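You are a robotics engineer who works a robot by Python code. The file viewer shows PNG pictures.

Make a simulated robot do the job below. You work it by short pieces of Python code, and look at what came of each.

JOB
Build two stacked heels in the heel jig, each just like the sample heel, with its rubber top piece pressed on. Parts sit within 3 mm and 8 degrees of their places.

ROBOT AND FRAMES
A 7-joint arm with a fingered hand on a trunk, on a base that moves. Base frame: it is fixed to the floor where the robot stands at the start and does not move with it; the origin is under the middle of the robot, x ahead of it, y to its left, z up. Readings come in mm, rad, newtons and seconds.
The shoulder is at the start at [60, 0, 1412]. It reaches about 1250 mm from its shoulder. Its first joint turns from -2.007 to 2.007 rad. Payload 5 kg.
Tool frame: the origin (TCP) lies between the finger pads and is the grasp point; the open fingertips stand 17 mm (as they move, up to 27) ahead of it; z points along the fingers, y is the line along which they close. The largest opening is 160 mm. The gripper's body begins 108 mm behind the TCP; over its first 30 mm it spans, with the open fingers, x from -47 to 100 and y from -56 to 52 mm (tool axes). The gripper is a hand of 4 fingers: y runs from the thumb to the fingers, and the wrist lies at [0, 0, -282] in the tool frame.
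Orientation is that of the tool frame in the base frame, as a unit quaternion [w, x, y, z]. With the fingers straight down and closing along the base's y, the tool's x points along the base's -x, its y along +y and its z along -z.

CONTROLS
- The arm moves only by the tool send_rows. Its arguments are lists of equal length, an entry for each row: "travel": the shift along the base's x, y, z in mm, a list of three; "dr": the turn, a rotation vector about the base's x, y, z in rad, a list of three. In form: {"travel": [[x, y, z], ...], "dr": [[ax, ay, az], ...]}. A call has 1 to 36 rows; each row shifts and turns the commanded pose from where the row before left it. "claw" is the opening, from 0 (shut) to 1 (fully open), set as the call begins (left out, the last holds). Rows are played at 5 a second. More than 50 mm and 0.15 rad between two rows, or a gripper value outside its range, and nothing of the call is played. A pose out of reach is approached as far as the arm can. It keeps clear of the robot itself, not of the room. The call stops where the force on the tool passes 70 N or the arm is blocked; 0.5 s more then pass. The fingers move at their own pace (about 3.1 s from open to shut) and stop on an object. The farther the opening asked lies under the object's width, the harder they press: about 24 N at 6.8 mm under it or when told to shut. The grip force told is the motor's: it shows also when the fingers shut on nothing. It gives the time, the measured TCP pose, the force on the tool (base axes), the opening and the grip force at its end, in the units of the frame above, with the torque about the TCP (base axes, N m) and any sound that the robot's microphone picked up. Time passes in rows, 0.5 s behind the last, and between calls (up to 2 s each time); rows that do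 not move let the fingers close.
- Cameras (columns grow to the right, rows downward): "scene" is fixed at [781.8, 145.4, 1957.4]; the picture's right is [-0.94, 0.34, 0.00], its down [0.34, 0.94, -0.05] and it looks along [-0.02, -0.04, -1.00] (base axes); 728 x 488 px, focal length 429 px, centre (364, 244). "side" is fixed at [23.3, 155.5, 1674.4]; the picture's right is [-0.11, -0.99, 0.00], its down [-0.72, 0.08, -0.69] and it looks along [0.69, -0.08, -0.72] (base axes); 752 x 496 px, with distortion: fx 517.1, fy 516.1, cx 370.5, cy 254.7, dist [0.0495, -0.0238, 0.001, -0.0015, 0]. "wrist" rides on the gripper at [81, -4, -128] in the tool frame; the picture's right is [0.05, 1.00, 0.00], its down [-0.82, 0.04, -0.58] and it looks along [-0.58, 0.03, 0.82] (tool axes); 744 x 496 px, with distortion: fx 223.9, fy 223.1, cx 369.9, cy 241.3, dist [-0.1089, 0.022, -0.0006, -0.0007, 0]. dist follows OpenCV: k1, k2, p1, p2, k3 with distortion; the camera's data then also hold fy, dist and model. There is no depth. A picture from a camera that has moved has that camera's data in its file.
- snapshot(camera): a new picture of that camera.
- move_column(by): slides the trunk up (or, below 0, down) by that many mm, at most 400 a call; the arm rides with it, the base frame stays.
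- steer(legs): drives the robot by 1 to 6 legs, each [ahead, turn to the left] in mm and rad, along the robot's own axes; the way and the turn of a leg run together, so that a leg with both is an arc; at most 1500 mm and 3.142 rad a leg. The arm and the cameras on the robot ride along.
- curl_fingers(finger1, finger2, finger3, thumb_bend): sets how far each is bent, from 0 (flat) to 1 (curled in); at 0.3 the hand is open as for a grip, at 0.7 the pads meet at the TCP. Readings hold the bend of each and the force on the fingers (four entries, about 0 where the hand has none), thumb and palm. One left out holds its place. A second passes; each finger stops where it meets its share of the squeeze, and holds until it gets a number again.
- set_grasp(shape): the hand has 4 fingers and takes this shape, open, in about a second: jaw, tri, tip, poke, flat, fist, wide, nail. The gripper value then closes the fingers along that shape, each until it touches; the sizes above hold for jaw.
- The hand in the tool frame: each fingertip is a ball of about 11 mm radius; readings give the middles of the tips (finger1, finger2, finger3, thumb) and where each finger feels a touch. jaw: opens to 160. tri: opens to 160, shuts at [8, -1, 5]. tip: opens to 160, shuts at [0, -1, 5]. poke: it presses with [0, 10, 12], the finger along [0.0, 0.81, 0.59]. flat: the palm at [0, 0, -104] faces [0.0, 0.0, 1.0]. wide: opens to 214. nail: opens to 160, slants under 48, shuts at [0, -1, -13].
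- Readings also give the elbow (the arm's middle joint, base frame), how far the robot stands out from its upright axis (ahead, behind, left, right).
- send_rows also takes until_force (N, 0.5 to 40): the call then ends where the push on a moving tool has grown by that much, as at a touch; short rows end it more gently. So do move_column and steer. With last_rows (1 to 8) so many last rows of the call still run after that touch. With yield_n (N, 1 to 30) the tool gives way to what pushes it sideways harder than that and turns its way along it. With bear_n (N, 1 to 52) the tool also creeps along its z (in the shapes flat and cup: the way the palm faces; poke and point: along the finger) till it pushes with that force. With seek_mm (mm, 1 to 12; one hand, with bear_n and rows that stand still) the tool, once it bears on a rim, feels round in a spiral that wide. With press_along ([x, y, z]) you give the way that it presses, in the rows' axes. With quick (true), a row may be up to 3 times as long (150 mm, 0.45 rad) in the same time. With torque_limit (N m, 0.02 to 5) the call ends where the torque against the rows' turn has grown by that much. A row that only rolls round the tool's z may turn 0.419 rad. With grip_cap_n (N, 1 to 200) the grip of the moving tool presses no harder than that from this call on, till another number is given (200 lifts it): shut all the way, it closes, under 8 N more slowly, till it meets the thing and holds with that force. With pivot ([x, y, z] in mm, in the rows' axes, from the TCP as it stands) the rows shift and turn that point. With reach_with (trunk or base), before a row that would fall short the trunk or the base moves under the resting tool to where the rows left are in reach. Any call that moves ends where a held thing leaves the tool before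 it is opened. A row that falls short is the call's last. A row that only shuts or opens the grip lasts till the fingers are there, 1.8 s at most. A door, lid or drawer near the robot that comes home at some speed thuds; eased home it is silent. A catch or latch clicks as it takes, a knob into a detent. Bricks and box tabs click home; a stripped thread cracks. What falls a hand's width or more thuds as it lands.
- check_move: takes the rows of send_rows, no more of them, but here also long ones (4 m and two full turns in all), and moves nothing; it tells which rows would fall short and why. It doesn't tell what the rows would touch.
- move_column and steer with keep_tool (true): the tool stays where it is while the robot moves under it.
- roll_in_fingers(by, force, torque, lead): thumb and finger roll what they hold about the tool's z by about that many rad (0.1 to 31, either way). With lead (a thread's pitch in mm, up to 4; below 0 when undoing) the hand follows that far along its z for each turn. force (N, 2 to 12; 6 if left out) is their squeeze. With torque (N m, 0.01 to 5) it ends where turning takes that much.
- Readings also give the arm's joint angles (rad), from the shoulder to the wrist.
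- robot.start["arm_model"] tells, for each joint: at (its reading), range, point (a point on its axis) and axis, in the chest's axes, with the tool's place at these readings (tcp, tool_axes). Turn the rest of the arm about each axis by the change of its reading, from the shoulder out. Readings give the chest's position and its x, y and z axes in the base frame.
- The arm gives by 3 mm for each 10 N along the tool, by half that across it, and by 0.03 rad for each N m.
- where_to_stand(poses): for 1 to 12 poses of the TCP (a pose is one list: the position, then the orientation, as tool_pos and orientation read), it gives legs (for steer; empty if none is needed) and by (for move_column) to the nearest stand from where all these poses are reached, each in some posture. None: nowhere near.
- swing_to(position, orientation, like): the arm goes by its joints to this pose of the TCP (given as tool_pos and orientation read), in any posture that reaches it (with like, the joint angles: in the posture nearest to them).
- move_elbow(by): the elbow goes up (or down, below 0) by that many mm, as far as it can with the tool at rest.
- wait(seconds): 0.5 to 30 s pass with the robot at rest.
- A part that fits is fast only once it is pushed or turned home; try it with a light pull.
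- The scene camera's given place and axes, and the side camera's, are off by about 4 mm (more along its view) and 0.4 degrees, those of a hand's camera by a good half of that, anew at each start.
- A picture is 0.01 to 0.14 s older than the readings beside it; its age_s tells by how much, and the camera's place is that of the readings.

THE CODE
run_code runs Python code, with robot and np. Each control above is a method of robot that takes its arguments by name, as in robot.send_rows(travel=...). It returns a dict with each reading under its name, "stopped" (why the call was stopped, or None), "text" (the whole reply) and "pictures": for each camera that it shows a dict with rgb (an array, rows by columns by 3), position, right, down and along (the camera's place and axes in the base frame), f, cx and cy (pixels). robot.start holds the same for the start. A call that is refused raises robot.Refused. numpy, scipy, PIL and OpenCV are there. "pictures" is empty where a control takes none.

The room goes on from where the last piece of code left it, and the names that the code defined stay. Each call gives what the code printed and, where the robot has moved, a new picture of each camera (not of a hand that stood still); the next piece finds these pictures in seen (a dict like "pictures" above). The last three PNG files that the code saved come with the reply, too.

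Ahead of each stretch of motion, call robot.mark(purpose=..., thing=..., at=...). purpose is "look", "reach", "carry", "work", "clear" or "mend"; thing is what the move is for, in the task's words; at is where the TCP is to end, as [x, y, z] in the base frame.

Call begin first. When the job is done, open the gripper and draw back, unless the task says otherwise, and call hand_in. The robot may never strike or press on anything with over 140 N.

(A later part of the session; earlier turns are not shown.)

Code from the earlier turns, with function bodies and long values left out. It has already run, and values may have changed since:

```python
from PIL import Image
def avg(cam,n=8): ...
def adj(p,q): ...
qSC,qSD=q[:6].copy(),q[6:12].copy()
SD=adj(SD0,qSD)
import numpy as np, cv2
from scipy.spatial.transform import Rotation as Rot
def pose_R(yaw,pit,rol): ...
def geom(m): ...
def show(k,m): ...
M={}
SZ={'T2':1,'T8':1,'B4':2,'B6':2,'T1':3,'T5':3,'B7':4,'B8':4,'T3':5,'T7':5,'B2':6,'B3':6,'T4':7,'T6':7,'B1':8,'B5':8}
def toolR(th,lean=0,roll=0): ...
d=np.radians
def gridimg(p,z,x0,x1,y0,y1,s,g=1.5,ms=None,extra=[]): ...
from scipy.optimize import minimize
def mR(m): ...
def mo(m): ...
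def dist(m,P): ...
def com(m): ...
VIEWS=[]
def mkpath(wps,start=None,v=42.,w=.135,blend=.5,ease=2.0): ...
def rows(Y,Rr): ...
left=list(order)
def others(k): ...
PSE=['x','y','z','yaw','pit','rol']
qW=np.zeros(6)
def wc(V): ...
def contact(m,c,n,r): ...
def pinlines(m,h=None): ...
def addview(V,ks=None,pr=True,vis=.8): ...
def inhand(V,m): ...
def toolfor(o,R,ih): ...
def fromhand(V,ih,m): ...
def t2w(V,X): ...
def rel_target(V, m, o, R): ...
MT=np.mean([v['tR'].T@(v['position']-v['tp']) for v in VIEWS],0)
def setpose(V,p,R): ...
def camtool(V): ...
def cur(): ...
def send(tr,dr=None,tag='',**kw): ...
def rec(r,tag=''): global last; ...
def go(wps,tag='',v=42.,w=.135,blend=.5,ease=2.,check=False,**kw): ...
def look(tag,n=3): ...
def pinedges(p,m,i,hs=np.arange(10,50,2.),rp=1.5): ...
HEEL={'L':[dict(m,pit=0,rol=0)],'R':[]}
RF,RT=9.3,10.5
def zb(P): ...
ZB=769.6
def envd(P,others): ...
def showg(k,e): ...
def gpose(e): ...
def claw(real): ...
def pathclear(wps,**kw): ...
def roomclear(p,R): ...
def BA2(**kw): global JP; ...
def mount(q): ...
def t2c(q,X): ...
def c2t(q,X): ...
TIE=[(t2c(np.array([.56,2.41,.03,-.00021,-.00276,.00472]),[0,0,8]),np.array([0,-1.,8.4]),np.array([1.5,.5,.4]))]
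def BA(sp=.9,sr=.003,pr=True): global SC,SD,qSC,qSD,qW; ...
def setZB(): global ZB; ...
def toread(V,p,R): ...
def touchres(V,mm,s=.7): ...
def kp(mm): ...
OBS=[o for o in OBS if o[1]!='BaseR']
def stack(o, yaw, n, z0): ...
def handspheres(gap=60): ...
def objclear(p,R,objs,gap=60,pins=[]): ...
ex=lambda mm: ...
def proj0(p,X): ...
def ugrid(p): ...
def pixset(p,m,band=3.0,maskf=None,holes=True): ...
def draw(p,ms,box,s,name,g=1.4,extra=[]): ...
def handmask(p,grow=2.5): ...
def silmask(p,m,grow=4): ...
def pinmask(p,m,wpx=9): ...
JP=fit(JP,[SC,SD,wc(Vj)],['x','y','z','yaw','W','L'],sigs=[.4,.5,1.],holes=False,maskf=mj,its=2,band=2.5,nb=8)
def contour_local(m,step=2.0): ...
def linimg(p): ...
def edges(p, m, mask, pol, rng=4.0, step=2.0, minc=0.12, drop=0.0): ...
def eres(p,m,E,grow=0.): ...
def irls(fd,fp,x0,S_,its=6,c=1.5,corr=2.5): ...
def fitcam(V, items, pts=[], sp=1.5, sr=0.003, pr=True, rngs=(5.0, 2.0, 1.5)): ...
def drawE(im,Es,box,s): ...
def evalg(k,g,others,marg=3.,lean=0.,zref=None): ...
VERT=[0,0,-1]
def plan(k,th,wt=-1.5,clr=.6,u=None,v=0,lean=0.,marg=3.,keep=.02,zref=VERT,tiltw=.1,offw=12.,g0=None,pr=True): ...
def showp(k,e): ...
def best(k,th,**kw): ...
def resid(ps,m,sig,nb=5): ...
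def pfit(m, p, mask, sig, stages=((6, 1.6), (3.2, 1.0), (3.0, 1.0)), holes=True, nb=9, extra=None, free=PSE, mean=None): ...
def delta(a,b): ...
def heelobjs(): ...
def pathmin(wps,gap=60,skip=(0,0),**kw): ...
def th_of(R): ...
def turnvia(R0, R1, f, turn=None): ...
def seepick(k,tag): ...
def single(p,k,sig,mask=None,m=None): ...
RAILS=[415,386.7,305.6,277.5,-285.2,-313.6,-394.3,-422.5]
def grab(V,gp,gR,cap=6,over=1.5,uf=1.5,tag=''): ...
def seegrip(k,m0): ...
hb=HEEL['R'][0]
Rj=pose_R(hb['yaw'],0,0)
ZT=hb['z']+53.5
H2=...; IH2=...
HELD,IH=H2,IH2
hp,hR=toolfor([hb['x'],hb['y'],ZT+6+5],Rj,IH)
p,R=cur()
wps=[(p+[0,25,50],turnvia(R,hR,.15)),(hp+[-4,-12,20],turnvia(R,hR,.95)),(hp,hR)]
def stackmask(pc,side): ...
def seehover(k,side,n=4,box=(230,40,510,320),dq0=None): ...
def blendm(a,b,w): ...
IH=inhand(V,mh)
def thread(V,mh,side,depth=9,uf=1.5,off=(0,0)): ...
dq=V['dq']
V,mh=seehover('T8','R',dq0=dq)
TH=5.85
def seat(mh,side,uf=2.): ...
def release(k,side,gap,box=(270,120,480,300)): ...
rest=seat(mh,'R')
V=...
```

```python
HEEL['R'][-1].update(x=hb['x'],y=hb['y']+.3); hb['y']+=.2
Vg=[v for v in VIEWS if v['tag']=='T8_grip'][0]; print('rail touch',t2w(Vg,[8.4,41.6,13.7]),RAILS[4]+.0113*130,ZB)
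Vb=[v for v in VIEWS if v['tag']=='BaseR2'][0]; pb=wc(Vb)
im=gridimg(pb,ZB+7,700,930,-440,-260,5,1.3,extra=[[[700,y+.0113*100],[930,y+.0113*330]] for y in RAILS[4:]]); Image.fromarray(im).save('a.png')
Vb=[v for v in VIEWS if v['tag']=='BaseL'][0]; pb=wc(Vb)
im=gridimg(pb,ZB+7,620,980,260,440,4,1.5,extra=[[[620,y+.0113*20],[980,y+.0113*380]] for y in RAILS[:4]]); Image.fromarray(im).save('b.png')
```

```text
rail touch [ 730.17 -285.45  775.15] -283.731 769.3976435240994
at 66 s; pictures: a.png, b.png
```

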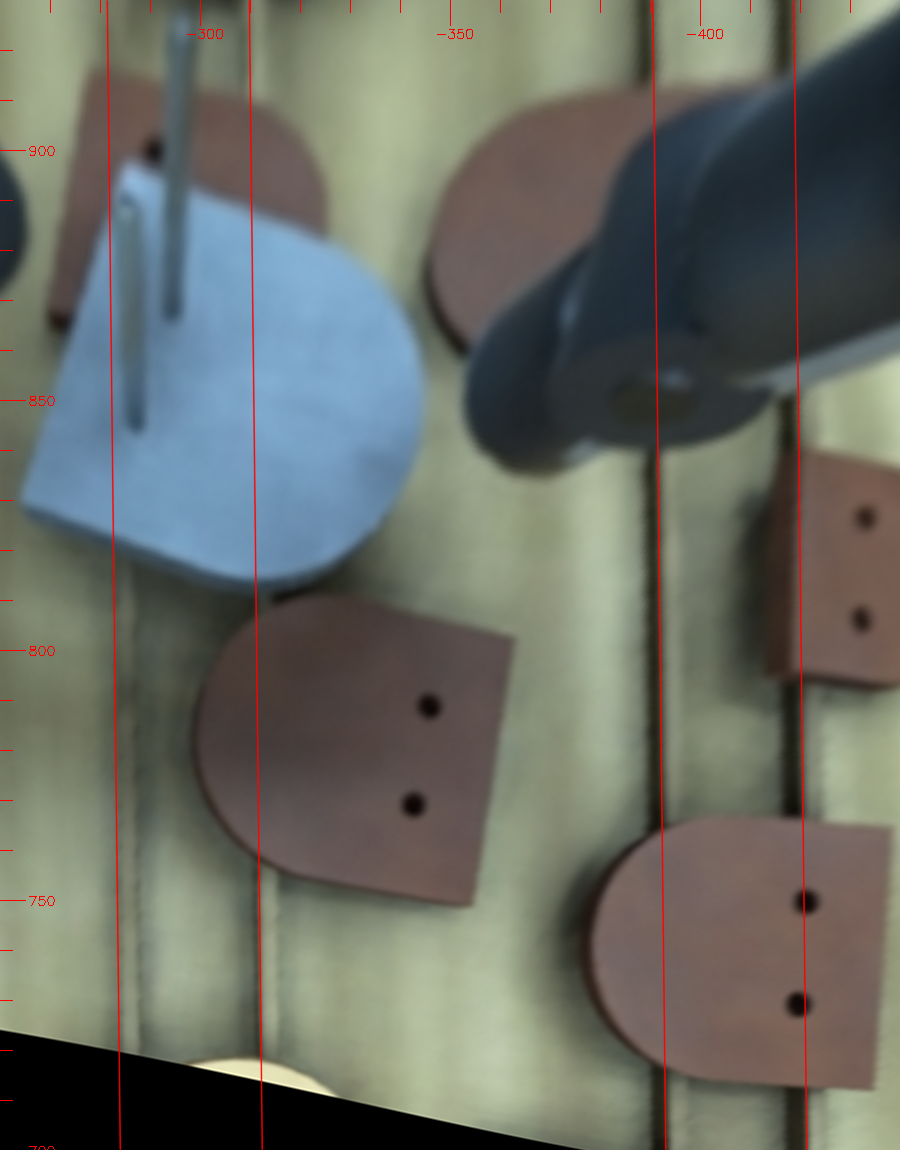

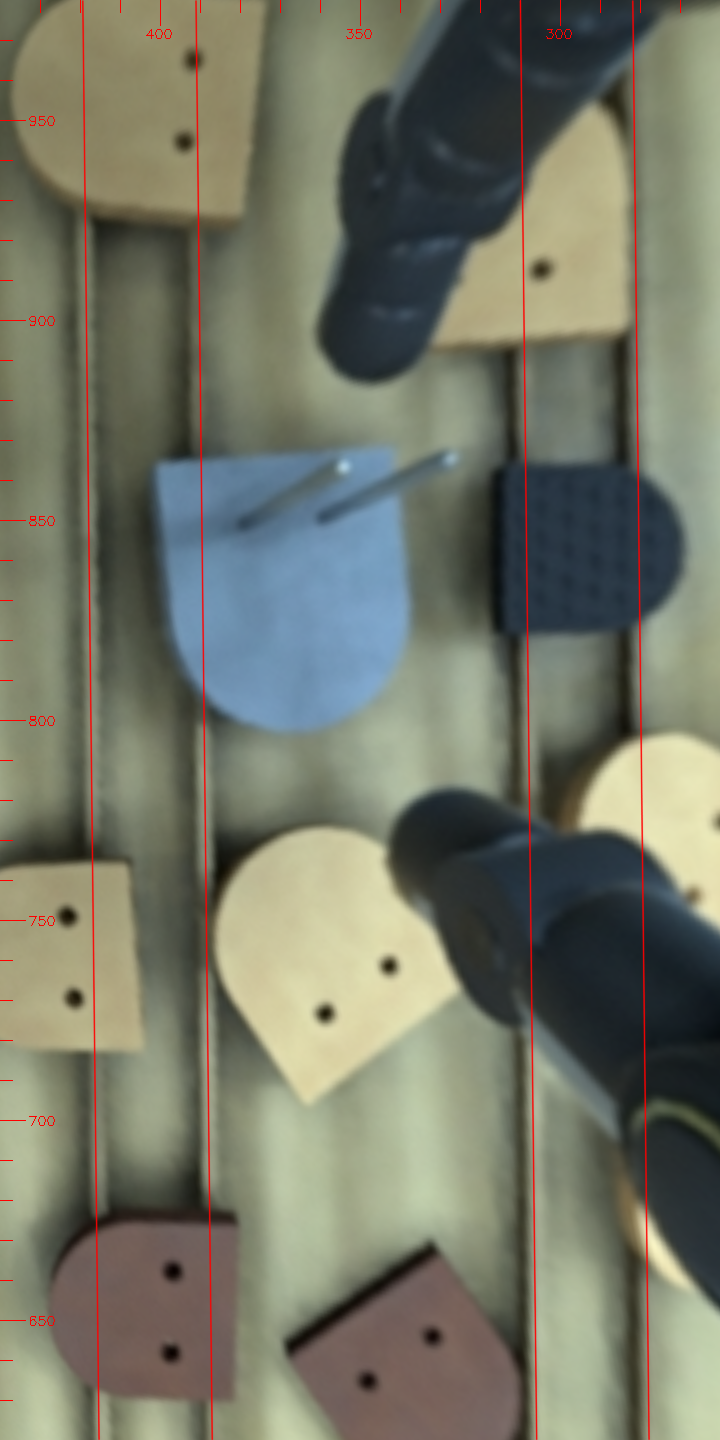

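```python
TIE[0]=(TIE[0][0],np.array([2.6,-.3,8.4]),np.array([.6,.4,.4])); y0=M['B6']['y'];y1=M['T5']['y']
BA2(pr=False); setZB(); print(mount(qW)[0]-MT,M['B6']['y']-y0,M['T5']['y']-y1)
RAILS=list(np.array([415,386.7,304.8,276.6])+M['T5']['y']-y1)+list(np.array([-286.8,-315,-395.5,-423.8])+M['B6']['y']-y0)
def envd(P,others):
    P=np.atleast_2d(P); h=P[:,2]-ZB; out={'board':h}
    dy=np.min([np.abs(P[:,1]-(y+.0113*(P[:,0]-600))) for y in RAILS],0)-2; dz=h-7
    out['rail']=np.where((dy<0)&(dz<0),np.maximum(dy,dz),np.hypot(np.maximum(dy,0),np.maximum(dz,0)))
    for k in others:
        if np.linalg.norm(mo(M[k])-P[0])<160: out[k]=dist(M[k],P)
    return out
def evalg(k,g,others,marg=3.,lean=0.,zref=None):
    m=M[k]; R=mR(m); c=mo(m)+R@np.array(g[:3]); n=R@np.array([np.cos(g[3])*np.cos(g[4]),np.sin(g[3])*np.cos(g[4]),np.sin(g[4])])
    z=-R[:,2] if zref is None else np.array(zref,float); z=z-n*(z@n); z/=np.linalg.norm(z)
    Rt=np.c_[np.cross(n,z),n,z]@Rot.from_euler('Y',d(lean)).as_matrix(); x=Rt[:,0]; z=Rt[:,2]
    b1,p1,s1=contact(m,c+z,n,RF); b2,p2,s2=contact(m,c-.8*z,-n,RT); ln=(p1-p2)/max(np.linalg.norm(p1-p2),1e-6)
    a1=np.degrees(np.arccos(np.clip((b1-p1)@ln/RF,-1,1))); a2=np.degrees(np.arccos(np.clip(-(b2-p2)@ln/RT,-1,1)))
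    P=np.array([b1,b2]+[b1+1*n+h*z+x*s for s,h in((-7.5,7.2),(-3,11.5),(3,11.5),(7.5,7.2))]+[b2-3.5*n+h*z+x*s for s,h in((-8,8.5),(-6,12.8),(6,12.8),(8,8.5))]+[b1+n*9-z*11,b2-n*9-z*13]); sg=np.array([1,-1,1,1,1,1,-1,-1,-1,-1,1,-1])
    rr=np.tile([RF,RT]+[1]*8+[11,12],2); P=np.r_[P,P+np.outer(sg,n)*marg]
    cl={a:(v-rr).min() for a,v in envd(P,others).items()}
    e=com(m)-p1; off=np.linalg.norm((e-ln*(e@ln))[:2])
    w=[((b-mo(m))@R)[2] for b in (b1,b2)]
    return dict(b1=b1,b2=b2,n=n,z=z,R=Rt,c=c+n*(s1-s2)/2,ang=(a1,a2),cl=cl,off=off,w=w,gap=s1+s2,g=np.array(g),p1=p1,p2=p2)
TM=np.array([0,-.3,5.0])
def goto_pick(k,e,turn=None,via=None,hov=24,what=None):
    gp,gR=gpose(e); p,R=cur(); zs=max(862,p[2]+25); a=np.r_[p[:2],zs]; b=gp-gR[:,2]*70
    wps=[(a,R)]
    mid=via if via is not None else [(a*(1-f)+b*f+[0,0,8],f) for f in(.33,.66)]
    wps+=[(np.array(q,float),turnvia(R,gR,f,turn)) for q,f in mid]+[(b,gR),(gp-gR[:,2]*hov,gR)]
    c=pathmin(wps,gap=e['gap']+8,blend=.8)
    return wps,gp
for u in(-9,10): e=plan('B4',-91,zref=None,u=u,clr=1.2,offw=20)
e=plan('B4',-91,zref=None,u=-9,clr=1.2,offw=20)
wps,gp=goto_pick('B4',e,via=[([735,-180,870],.3),([800,-320,868],.75)])
Y,Rr=mkpath(wps,blend=.8); tr,dr=rows(Y,Rr); print(robot.check_move(travel=tr,dr=dr)['text'])
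```

```text
jig shift [-0.18  0.66 -0.04]
ZB 769.3 B2 775.6
[ 0.18  0.65 -1.06] 0.5751726872934455 0.7034304701427914
B4 cost 4.6 th -91 jig 4 uvw [-13.1   2.    1.1] dir [93.  2.] ang [11.  4.] w [1.6 0.2] off 24 gap 55.7 {'board': 0.1, 'rail': 1.1, 'B5': 1.1} {}
B4 cost 9.8 th -90 jig 5 uvw [11.8  1.3  2.5] dir [94. -1.] ang [ 9. 22.] w [1.2 3.8] off 0 gap 55.2 {'board': -0.0, 'rail': 1.2} {}
B4 cost 4.6 th -91 jig 4 uvw [-13.1   2.    1.1] dir [93.  2.] ang [11.  4.] w [1.6 0.2] off 24 gap 55.7 {'board': 0.1, 'rail': 1.1, 'B5': 1.1} {}
rows 17 sample 70.0 heels [  3.   7.  22.  15. 269. 272. 272. 272.] 14.0 room 27.0
every row is in reach
fingertips at the last pose, as now bent (base frame): [[759.0, -422.0, 833.0], [831.0, -397.0, 809.0], [764.0, -363.0, 822.0], [924.0, -400.0, 807.0]]
at 66 s; pictures: scene, wrist, side
```

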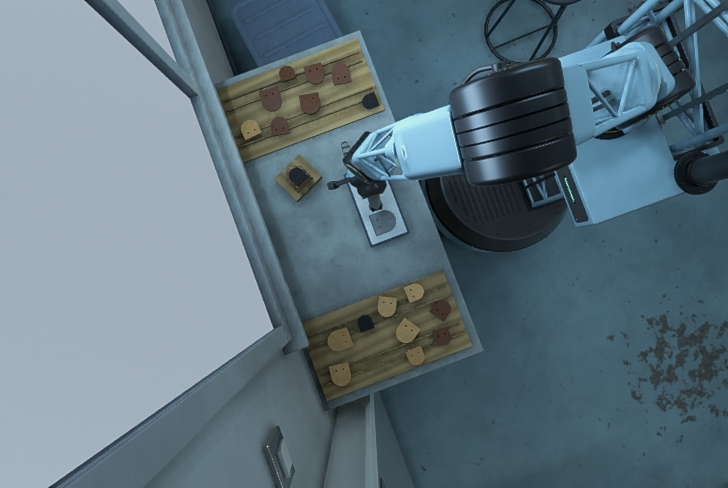

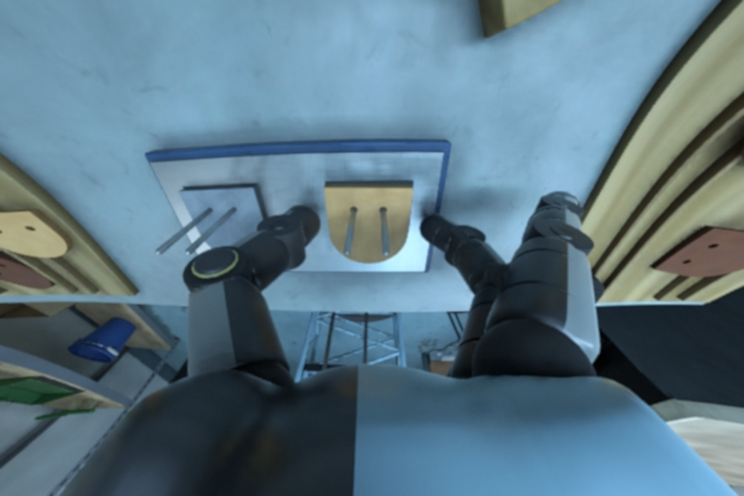

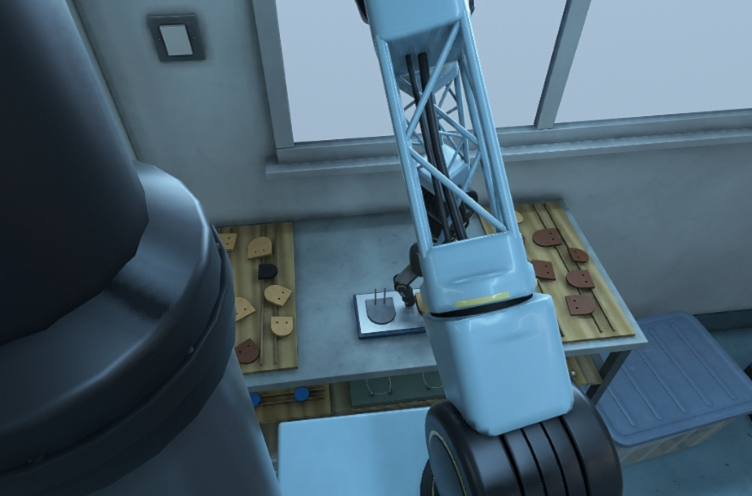

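```python
def cornerd(k,e):
    t=geom(M[k])[0][[0,-1]]; R=mR(M[k]); return min(np.linalg.norm(((p-c)@R)[:2]) for p in(e['p1'],e['p2']) for c in t)
def plan(k,th,wt=-1.5,clr=.4,u=None,v=0,lean=0.,marg=3.,keep=.02,zref=None,tiltw=.1,offw=18.,g0=None,pr=True,cm=4.5):
    yv=toolR(d(th))[:,1]; l=yv@mR(M[k]); a=np.arctan2(l[1],l[0]); oth=others(k)
    g0=np.array(g0 if g0 is not None else [u if u is not None else (10 if abs(np.cos(a))>.7 else 6),v,1,a,0],float); sc=np.array([3,3,1,.1,.05])
    def cost(x):
        e=evalg(k,g0+x*sc,oth,marg,lean,zref)
        return (max(e['ang'])/9)**2+.3*(min(e['ang'])/9)**2+sum((20 if a=='board' else 8)*max(0,(0.05 if a=='board' else clr if a=='rail' else .9)-v)**2 for a,v in e['cl'].items())+(e['off']/offw)**2+sum((wt-w)**2*.1 for w in e['w'])+(e['g'][4]/tiltw)**2+keep*(x[3]**2+x[0]**2+x[1]**2)+max(0,cm-cornerd(k,e))**2
    s=minimize(cost,np.zeros(5),method='Nelder-Mead',options=dict(initial_simplex=np.r_[np.zeros((1,5)),np.eye(5)],maxfev=450,xatol=.02,fatol=.003))
    e=evalg(k,g0+s.x*sc,oth,marg,lean,zref); e['cost']=s.fun
    if pr: showp(k,e)
    return e
for z_ in(None,VERT):
  for u in(-10,-6,12): e=plan('B4',-91,u=u,zref=z_); print('    corner %.1f'%cornerd('B4',e))
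for th in(90,): 
  for u in(-10,12): e=plan('B4',th,u=u); print('    corner %.1f'%cornerd('B4',e))
for th in(85,-95):
  for u in(12,20): plan('B6',th,u=u)
```

```text
B4 cost 4.7 th -92 jig 3 uvw [-9.9 -0.1  1.2] dir [92.  2.] ang [11.  4.] w [1.7 0.5] off 21 gap 55.6 {'board': 0.0, 'rail': 0.2} {}
    corner 4.5
B4 cost 4.7 th -93 jig 2 uvw [-10.5   0.2   1.2] dir [91.  2.] ang [10.  3.] w [1.7 0.4] off 22 gap 55.6 {'board': 0.1, 'rail': 0.2} {}
    corner 4.3
B4 cost 9.2 th -90 jig 6 uvw [11.1 -1.   2.4] dir [95. -1.] ang [ 9. 21.] w [1.  3.6] off 1 gap 55.3 {'board': -0.1, 'rail': 0.4} {}
    corner 23.9
B4 cost 2.7 th -94 jig 2 uvw [-11.3   3.7   0.3] dir [91.  2.] ang [3. 0.] w [ 0.6 -0.6] off 23 gap 55.7 {'board': 0.1, 'rail': 0.3} {}
    corner 4.1
B4 cost 15.3 th -91 jig 4 uvw [-3.  -8.5  3.4] dir [93.  0.] ang [15. 24.] w [2.4 4.2] off 15 gap 54.7 {'rail': -0.1} {}
    corner 10.5
B4 cost 5.7 th -91 jig 4 uvw [11.1  0.7  1.9] dir [93. -0.] ang [ 6. 16.] w [0.9 2.8] off 1 gap 55.4 {'board': -0.0, 'rail': 0.4} {}
    corner 25.1
B4 cost 8.7 th 89 jig 184 uvw [-10.8   3.7   0.9] dir [-87.  -2.] ang [ 5. 14.] w [-1.3  2.6] off 22 gap 55.6 {'board': 0.1, 'rail': 0.1} {'wall': 11}
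    corner 3.0
B4 cost 6.7 th 90 jig 186 uvw [10.6 -1.1  2.3] dir [-85.   1.] ang [13. 16.] w [1.8 2.6] off 1 gap 55.5 {'board': -0.1, 'rail': 0.4} {'wall': 11}
    corner 23.2
B6 cost 7.2 th 88 jig 190 uvw [17.5 -2.   2.3] dir [-81.   1.] ang [12. 17.] w [1.8 2.5] off 4 gap 55.8 {'board': -0.0, 'rail': 0.4} {}
B6 cost 7.1 th 90 jig 191 uvw [18.9 -2.8  2.2] dir [-80.   1.] ang [ 9. 18.] w [1.5 2.5] off 5 gap 55.8 {'board': -0.0, 'rail': 0.3} {}
B6 cost 7.2 th -89 jig 12 uvw [18.8  1.2  2. ] dir [101.  -0.] ang [13. 17.] w [0.7 3.1] off 5 gap 55.7 {'board': -0.0, 'rail': 0.4} {}
B6 cost 7.3 th -89 jig 12 uvw [19.6 -4.4  2.1] dir [101.  -0.] ang [13. 17.] w [0.8 3.1] off 5 gap 55.8 {'board': -0.1, 'rail': 0.4} {}
at 66 s; pictures: none, as the robot has not moved
```

```python
k='B4'; e=plan(k,-91,u=-10,zref=VERT,cm=4.8)
wps,gp=goto_pick(k,e,via=[([735,-180,870],.3),([800,-320,868],.75)])
robot.mark(purpose='reach',thing='largest brown lift',at=gp.round().tolist())
go(wps,'to '+k,blend=.8,claw=claw(e['gap']+6.5))
def seepick(k,e,nb=None):
    V=look(k,3); pc=wc(V); m=pfit(M[k],pc,handmask(V),[2.5,2.5,1.,.03,.015,.015],holes=k in SZ); print(k,delta(m,M[k]))
    V['dq']=np.r_[mo(M[k])-mo(m),0,0,0]*[1,1,.5,1,1,1]
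    addview(V,[a for a in left if np.linalg.norm(mo(M[a])-mo(M[k]))<150],pr=False,vis=.7); y0={s:mo(M[s]) for s in('B2','B3')}
    BA2(pr=False); print('dq',V['dq']*[1,1,1,1e3,1e3,1e3],'mount',mount(qW)[0]-MT); setZB()
    for i in range(8): s='B2' if i<4 else 'B3'; RAILS[i]+=M[s]['y']-y0[s][1]
    draw(wc(V),[M[a] for a in left],(220,70,520,300),4,'a.png',1.3,extra=[np.array([[x,y+.0113*(x-600),ZB+7] for x in range(600,1000,20)]) for y in RAILS]); return V
V=seepick(k,e); show(k,M[k])
```

```text
B4 cost 3.2 th -94 jig 1 uvw [-11.7   0.4   0.3] dir [90.  2.] ang [3. 0.] w [ 0.6 -0.2] off 23 gap 55.7 {'board': 0.6, 'rail': 0.2} {}
rows 17 sample 69.0 heels [  3.   7.  22.  14. 273. 277. 273. 271.] 14.0 room 29.0
[to B4] t=69.5 stop=None pos=[877.1, -402.7, 813.0] dev=[-1.6 -1.  -0.5  0.2  0.8  4.3] F=[-0.1, 0.2, -0.5] gap=58.4 grip=0.1 f2=[ 0.7 40.7  5.6] th=[  0.7 -41.8   2.8] ff=[0.0, 0.1, 0.1, 0.0, 0.0, 0.1] q=[ 0.04  1.26 -0.87  1.36  1.    1.03  2.1 ] {}
B4 d=[-1.6  0.8  0.1] [0.2 3.7 0.2] rms=5.4 sd=[0.15 0.36 0.63 0.41 0.39 0.57]
jig shift [ 0.06  0.12 -0.08]
dq [-0.43 -0.48  0.24  1.88 -0.38 -0.12] mount [ 0.42  0.85 -0.93]
ZB 769.2 B2 775.5
B4 x=878.8 y=-390.1 z=782.7 W=55.8 L=61.4 a=15.8 t=5.9 yaw=85.6 pit=9.7 rol=0.3 e=1.00 rms=4.4 [0.4 0.5]
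at 70 s; pictures: scene, wrist, side, a.png
```

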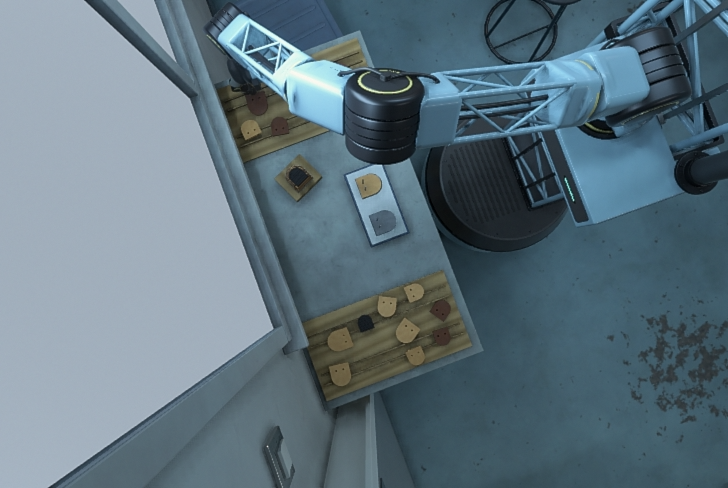

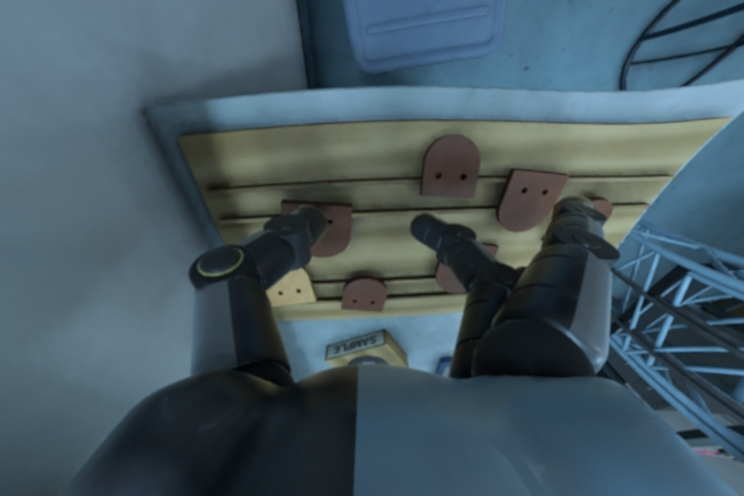

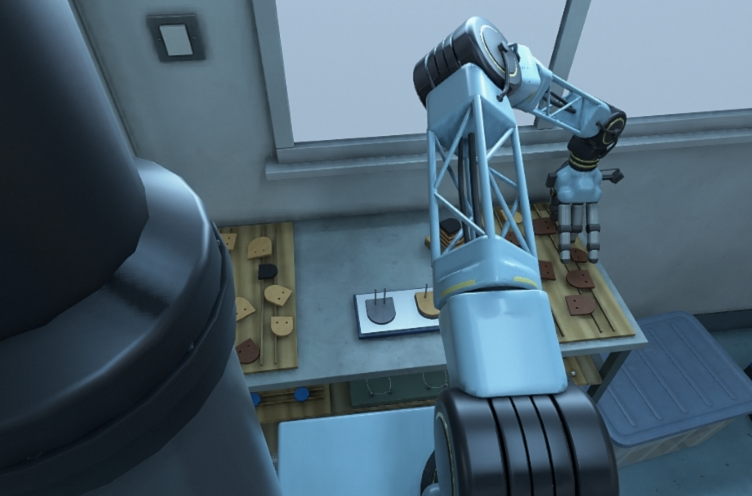

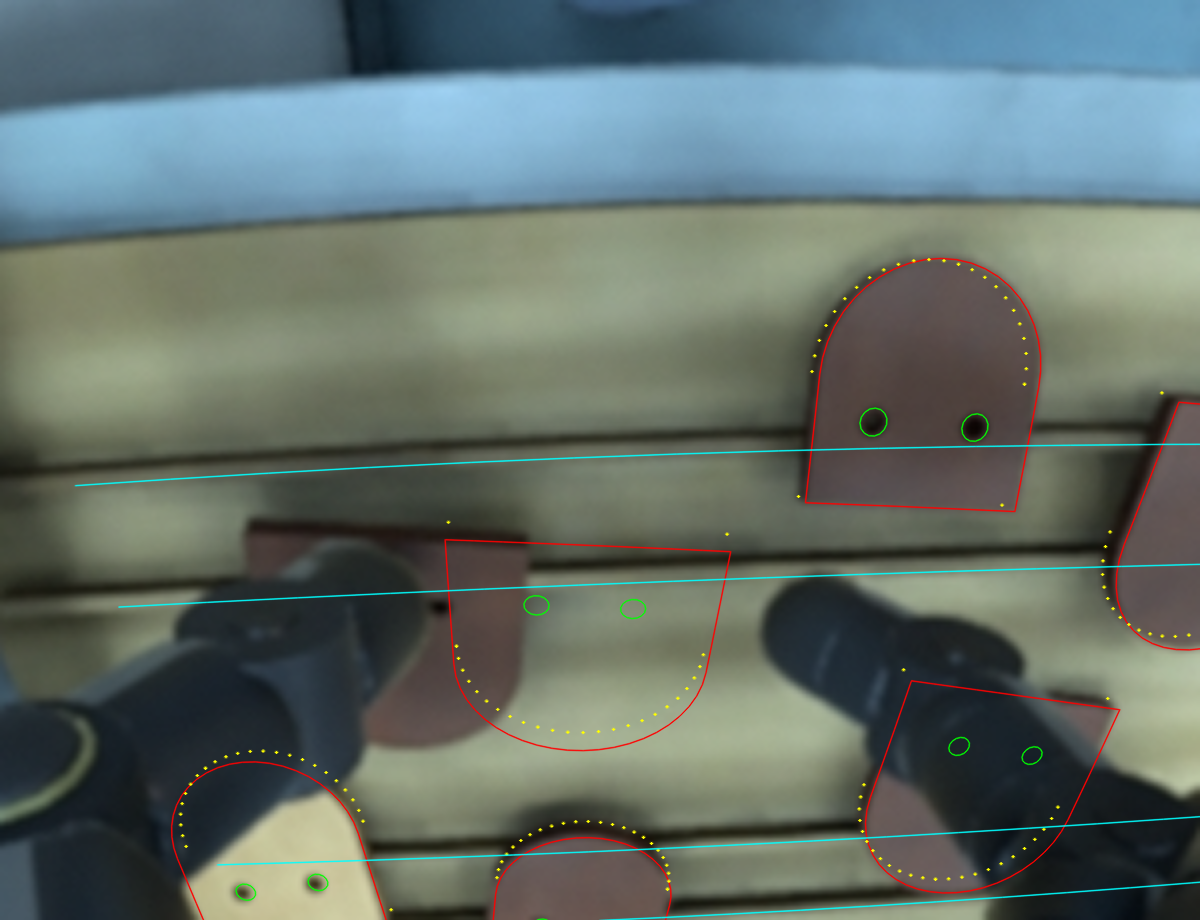

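```python
OBS=[o for o in OBS if not(o[1]=='B4')]
m=dict(M['B4'],x=M['B4']['x']+41); pc=wc(V)
A=adj(avg('scene',5),qSC); B=adj(avg('side',5),qSD)
m=pfit(m,pc,handmask(V),[4,3,.7,.06,.02,.02],stages=((8,2.2),(5,1.4),(3,1.),(3,1.))); print(delta(m,M['B4'])); show('B4',m)
addview(V,['B5','B7','B3','T7'],vis=.4); BA2(pr=False); pc=wc(V); print(V['dq'])
m=pfit(m,pc,handmask(V),[4,3,.7,.06,.02,.02],stages=((4,1.2),(3,1.))); show('B4',m); M['B4']=m
a=draw(pc,[M[a] for a in left],(230,120,500,330),4,None,1.3); b=draw(A,[M[a] for a in left],(215,55,335,148),9,None,1.3)
Image.fromarray(np.concatenate([a,b],0)).save('a.png')
sl=lambda x,z:np.array([[x-.0113*(y-280),y,z] for y in range(-700,281,20)])
Vr=[v for v in VIEWS if v['tag']=='BaseR'][0]
draw(wc(Vr),[],(0,300,744,496),2,'b.png',1.5,extra=[sl(976,959),sl(976,934)]); draw(SD,[],(250,110,752,200),3,'c.png',1.3,extra=[sl(976,959),sl(976,934)]);
```

```text
d=[40.6 -0.9 -0.1] [-5.1  1.5  0.1] rms=3.1 sd=[0.17 0.26 0.47 0.32 0.25 0.48]
B4 x=919.4 y=-391.0 z=782.6 W=55.8 L=61.4 a=15.8 t=5.9 yaw=80.5 pit=11.2 rol=0.4 e=1.00 rms=3.1 [0.4 0.5]
B4 B5 [ 0.5 -0.3  1.1] [ 0.3 -0.   0.3] 2.3 42.5 45.3
B4 B7 [ 0.1 -0.2  0.2] [-0.3  0.1  0.9] 2.5 51.3 56.0
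B4 B3 [ 0.8 -0.  -0.1] [-0.   0.8 -0.6] 3.7 46.9 50.7
B4 T7 [ 0.7 -0.3  0.7] [-1.   0.6  0.2] 5.0 49.1 53.4
jig shift [ 0.06 -0.14  0.08]
[-0.89 -0.11  0.13  0.   -0.    0.  ]
B4 x=919.1 y=-390.7 z=782.4 W=55.8 L=61.4 a=15.8 t=5.9 yaw=80.5 pit=11.4 rol=0.4 e=1.00 rms=3.0 [0.4 0.5]
at 70 s; pictures: a.png, b.png, c.png
```

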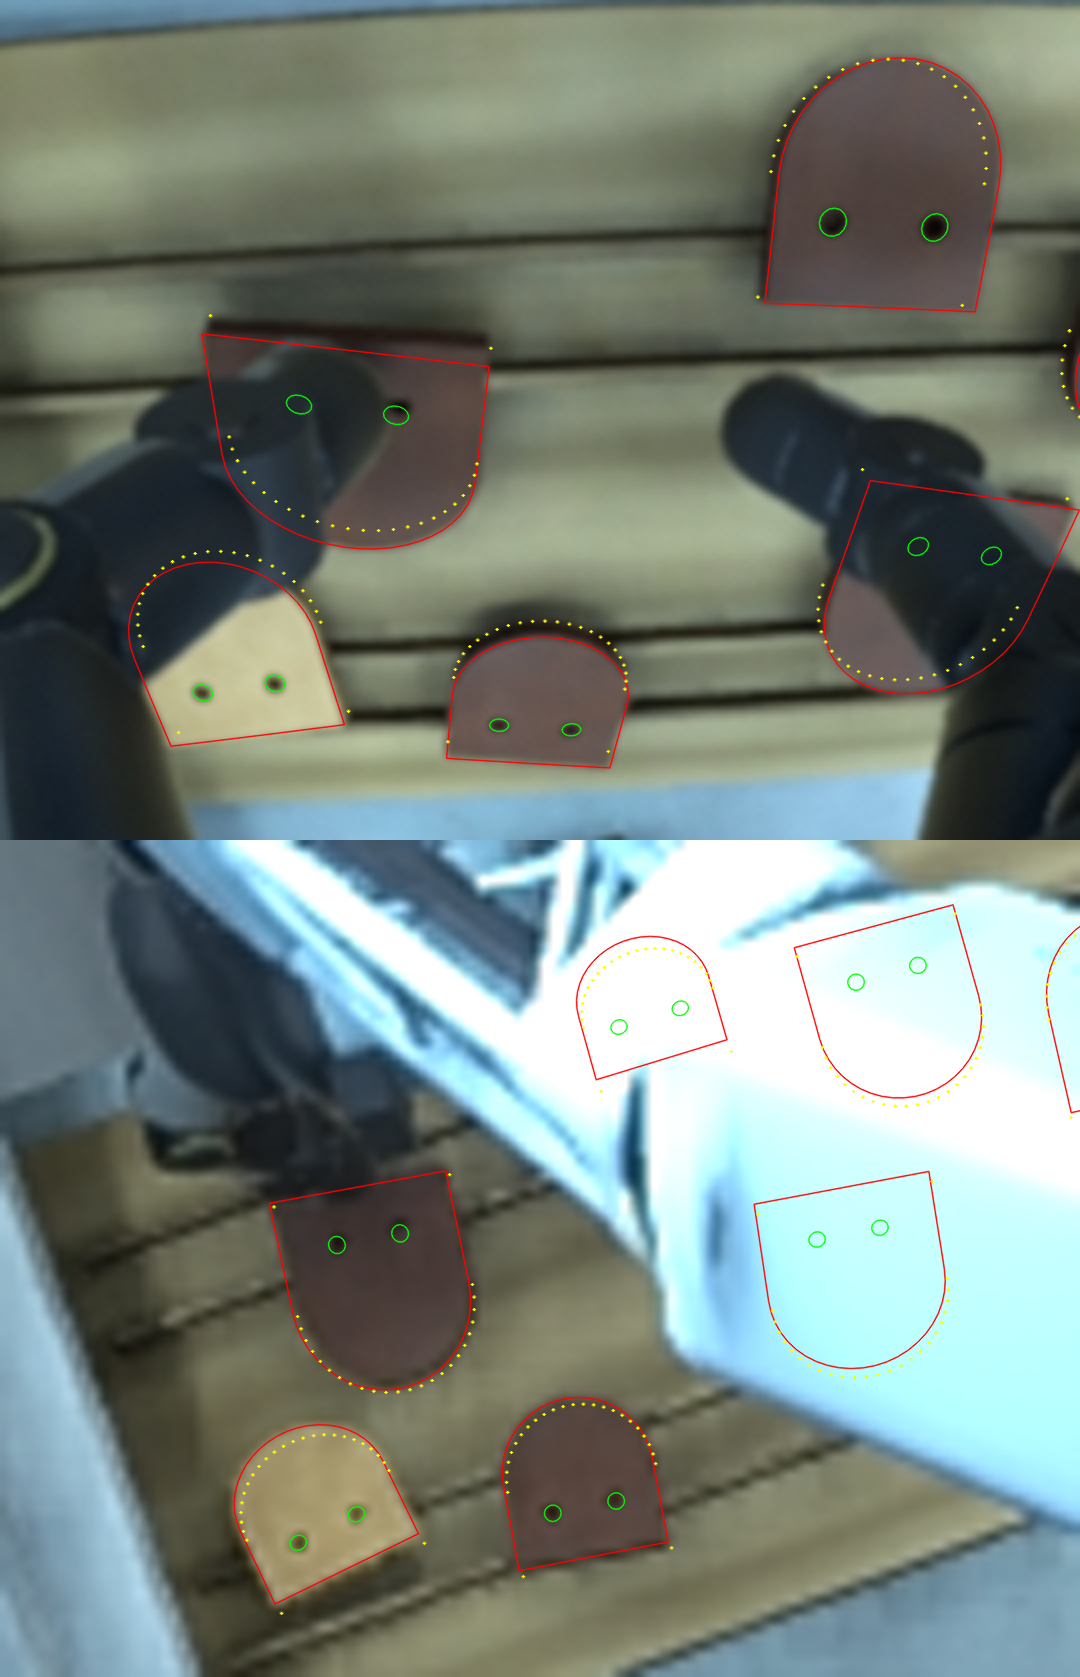

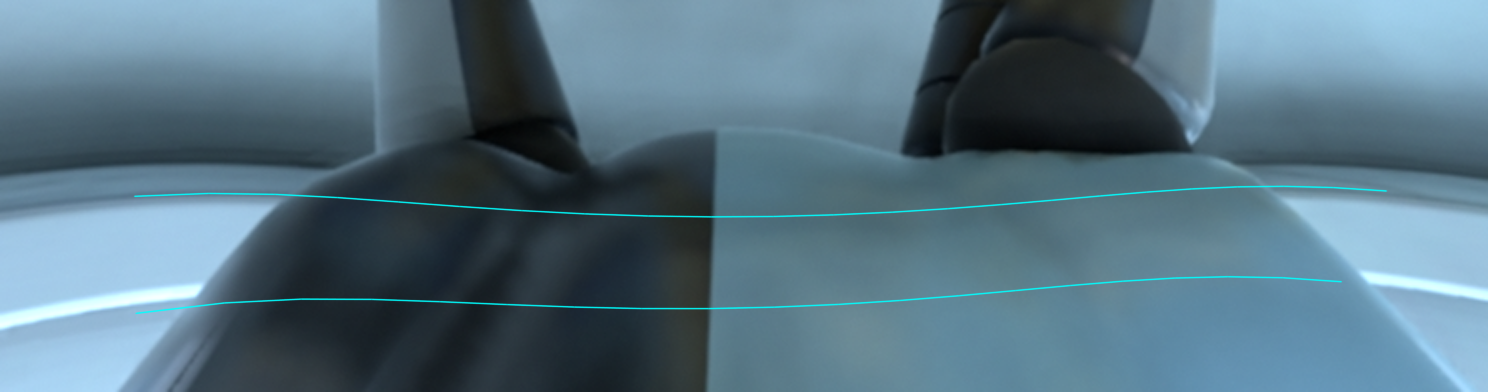

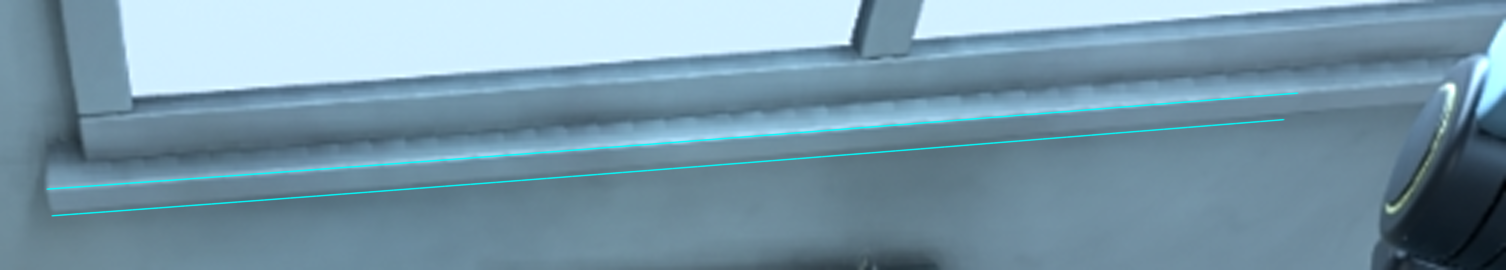

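```python
HP=np.array([[x,y,z] for x in(-45,45) for y in(-50,52) for z in(-108,-135)]+[[x,y,z] for x in(-25,25) for y,z in((-56,-110),(-56,-138),(-51,-150),(-42,-165),(55,-135),(45,-160))]+[[x,y,-160] for x in(-42,42) for y in(-30,40)]+[[-62,y,z] for y in(-12,12) for z in(-135,-150,-168)]+[[102,y,z] for y in(-18,10) for z in(-118,-145)]
  +[[x,y*1.,z] for x in(-42,42) for y,z in((136,-14),(110,-48),(85,-80))]+[[x,-90,-50] for x in(-14,14)]+[[r*np.cos(a),r*np.sin(a),z] for a in np.arange(0,6.28,.785) for r,z in((36,-185),(42,-215),(52,-245),(58,-282))])
def roomclear(p,R):
    P=p+HP@R.T; P=P+np.c_[.0113*(P[:,1]-280),0*P[:,1],0*P[:,1]]
    def box(lo,hi): return np.linalg.norm(np.maximum(np.maximum(np.array(lo)-P,P-np.array(hi)),0),axis=1).min()
    return dict(sill=box([974,-1200,934],[1030,283,962]),wall=(1028-P[:,0]).min(),frame=box([1003,-1200,960],[1030,256,2000]),sample=99)
M['B4'].update(yaw=d(85),pit=d(10),y=-391.3)
e=plan('B4',-91,u=-10,zref=VERT,cm=4.8,tiltw=.03); gp,gR=gpose(e)
robot.mark(purpose='reach',thing='largest brown lift',at=gp.round().tolist())
print(roomclear(gp+[0,0,18],gR))
go([(gp+[0,0,18],gR)],'over B4',v=15,ease=1.5)
V=look('B4b',3); addview(V,['B5','B7','B3','T7','B6'],vis=.6); BA2(pr=False); pc=wc(V); print(V['dq'])
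m=pfit(M['B4'],pc,handmask(V),[3,3,.5,.06,.02,.02]); print(delta(m,M['B4'])); show('B4',m); M['B4']=m
draw(pc,[M[a] for a in left],(260,140,500,330),5,'a.png',1.4);
```

```text
B4 cost 2.6 th -93 jig 3 uvw [-9.8  1.7  0.4] dir [92.  1.] ang [2. 2.] w [0.1 0.3] off 21 gap 55.8 {'board': 0.8, 'rail': 0.4} {'sill': 6}
{'sill': np.float64(1.3991440739306427), 'wall': np.float64(25.197843384314865), 'frame': np.float64(25.35833183231955), 'sample': 99}
[over B4] t=71.0 stop=None pos=[918.5, -399.5, 806.7] dev=[ 0.4  1.3 -0.8 -1.1  0.6 -4.8] F=[-0.4, -0.3, -0.8] gap=58.4 grip=0.1 f2=[ 0.7 40.7  5.6] th=[  0.7 -41.8   2.8] ff=[0.1, 0.1, 0.0, 0.0, 0.0, 0.0] q=[ 0.06  1.31 -0.88  1.23  1.    1.08  2.17] {}
B4b B5 [ 0.9 -1.9  2.3] [-0.1  0.9 -0. ] 2.4 42.5 45.3
B4b B3 [-0.9 -0.5  0.2] [ 0.   0.7 -0.2] 3.4 46.9 50.7
B4b T7 [-0.7 -1.5  1.6] [0.1 0.7 0. ] 4.1 49.1 53.4
jig shift [ 0.13 -0.25  0.1 ]
[-0.03  0.88 -0.63 -0.   -0.   -0.  ]
d=[-0.8 -0.7 -0.1] [-1.9 -0.9 -1.8] rms=2.7 sd=[0.08 0.22 0.38 0.23 0.22 0.31]
B4 x=918.3 y=-392.0 z=782.3 W=55.8 L=61.4 a=15.8 t=5.9 yaw=83.1 pit=9.1 rol=-1.4 e=1.00 rms=2.7 [0.4 0.5]
at 71 s; pictures: scene, wrist, side, a.png
```

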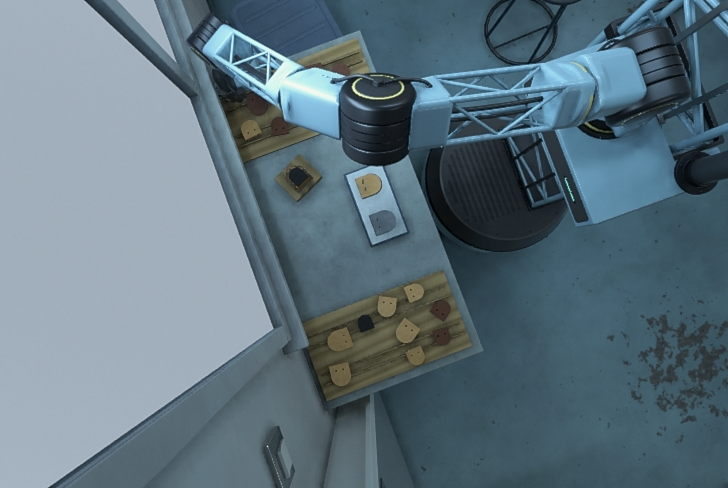

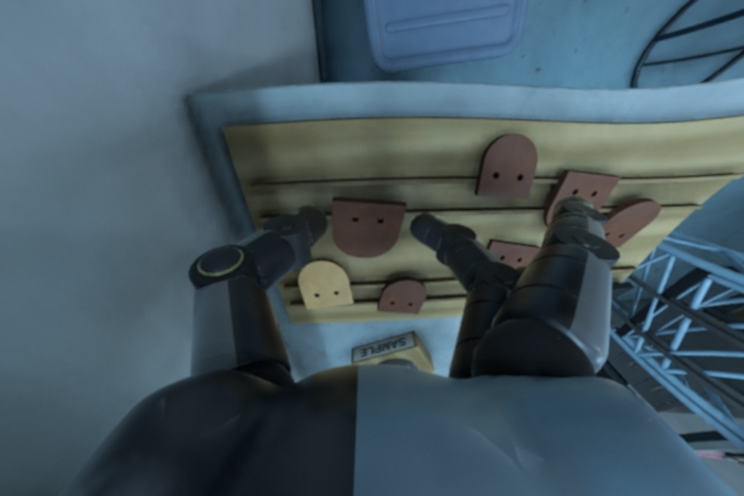

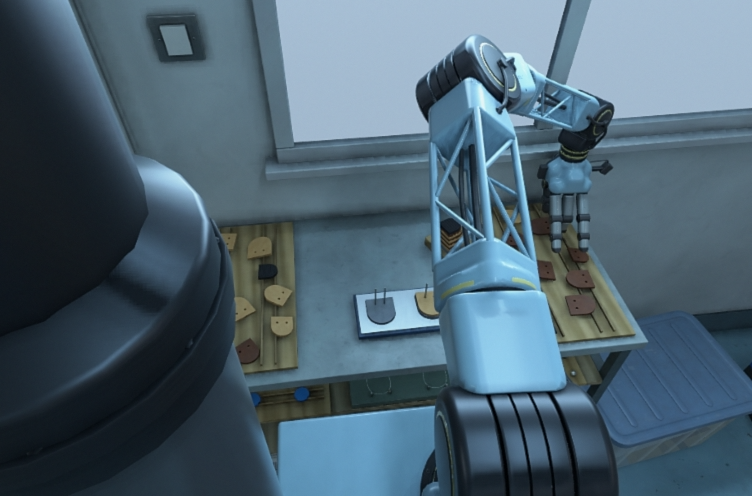

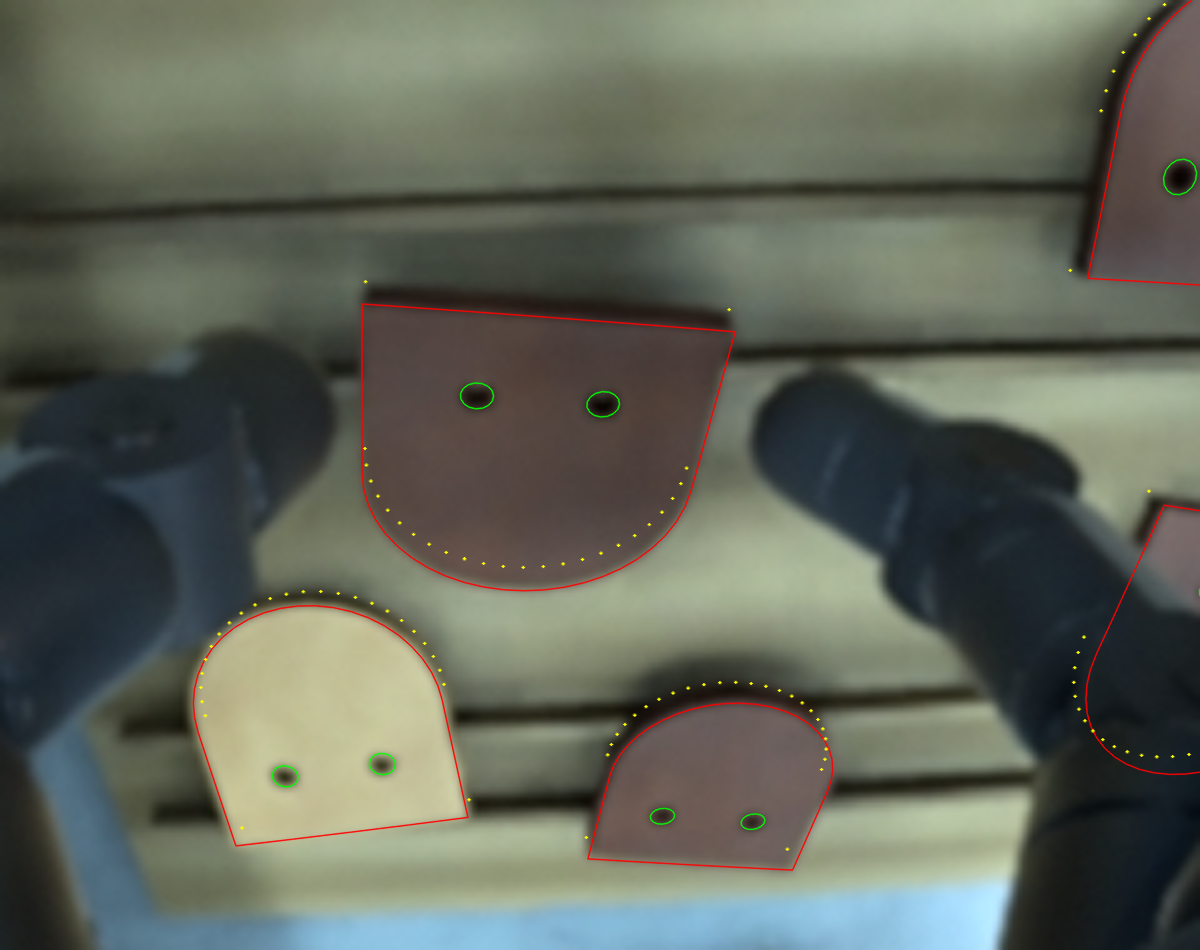

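```python
k='B4'; e=plan(k,-94,u=-10,zref=VERT,cm=4.8,tiltw=.03); gp,gR=gpose(e); print(e['n'],cornerd(k,e))
ok=grab(V,gp,gR,cap=8,tag=k,over=1.2)
V,HELD,IH=seegrip(k,M[k])
```

```text
B4 cost 5.3 th -95 jig 3 uvw [-10.1   1.    1.4] dir [92.  2.] ang [9. 6.] w [1.5 1. ] off 21 gap 55.6 {'rail': 0.2} {'sill': 8}
[-1.    0.08  0.01] 4.508878446575013
[down B4] t=72.4 stop=stopped in row 4: the force on the tool changed by as much a pos=[916.4, -402.7, 793.7] dev=[-0.3 -0.2 -0.   3.2 -0.9 -0.3] F=[0.3, 0.4, 2.3] gap=58.6 grip=0.1 f2=[ 0.7 40.7  5.6] th=[  0.7 -41.8   2.8] ff=[0.0, 1.6, 0.0, 0.0, 0.0, 0.1] q=[ 0.06  1.32 -0.87  1.24  1.02  1.04  2.16] {'touch': [None, [-5.2, 39.4, 18.2], None, None]}
   stopped 2.8 mm over the plan
B4 d=[ 0.   0.7 -1.8] [ 0.  -0.1 -0.1] rms=2.2 sd=[0.08 0.33 0.53 0.26 0.24 0.31]
   in hand [-10.36  -0.51  12.51] touch in part [array([-5.7, 39.9, -5.2])]
at 72 s; pictures: scene, wrist, side, a.png
```

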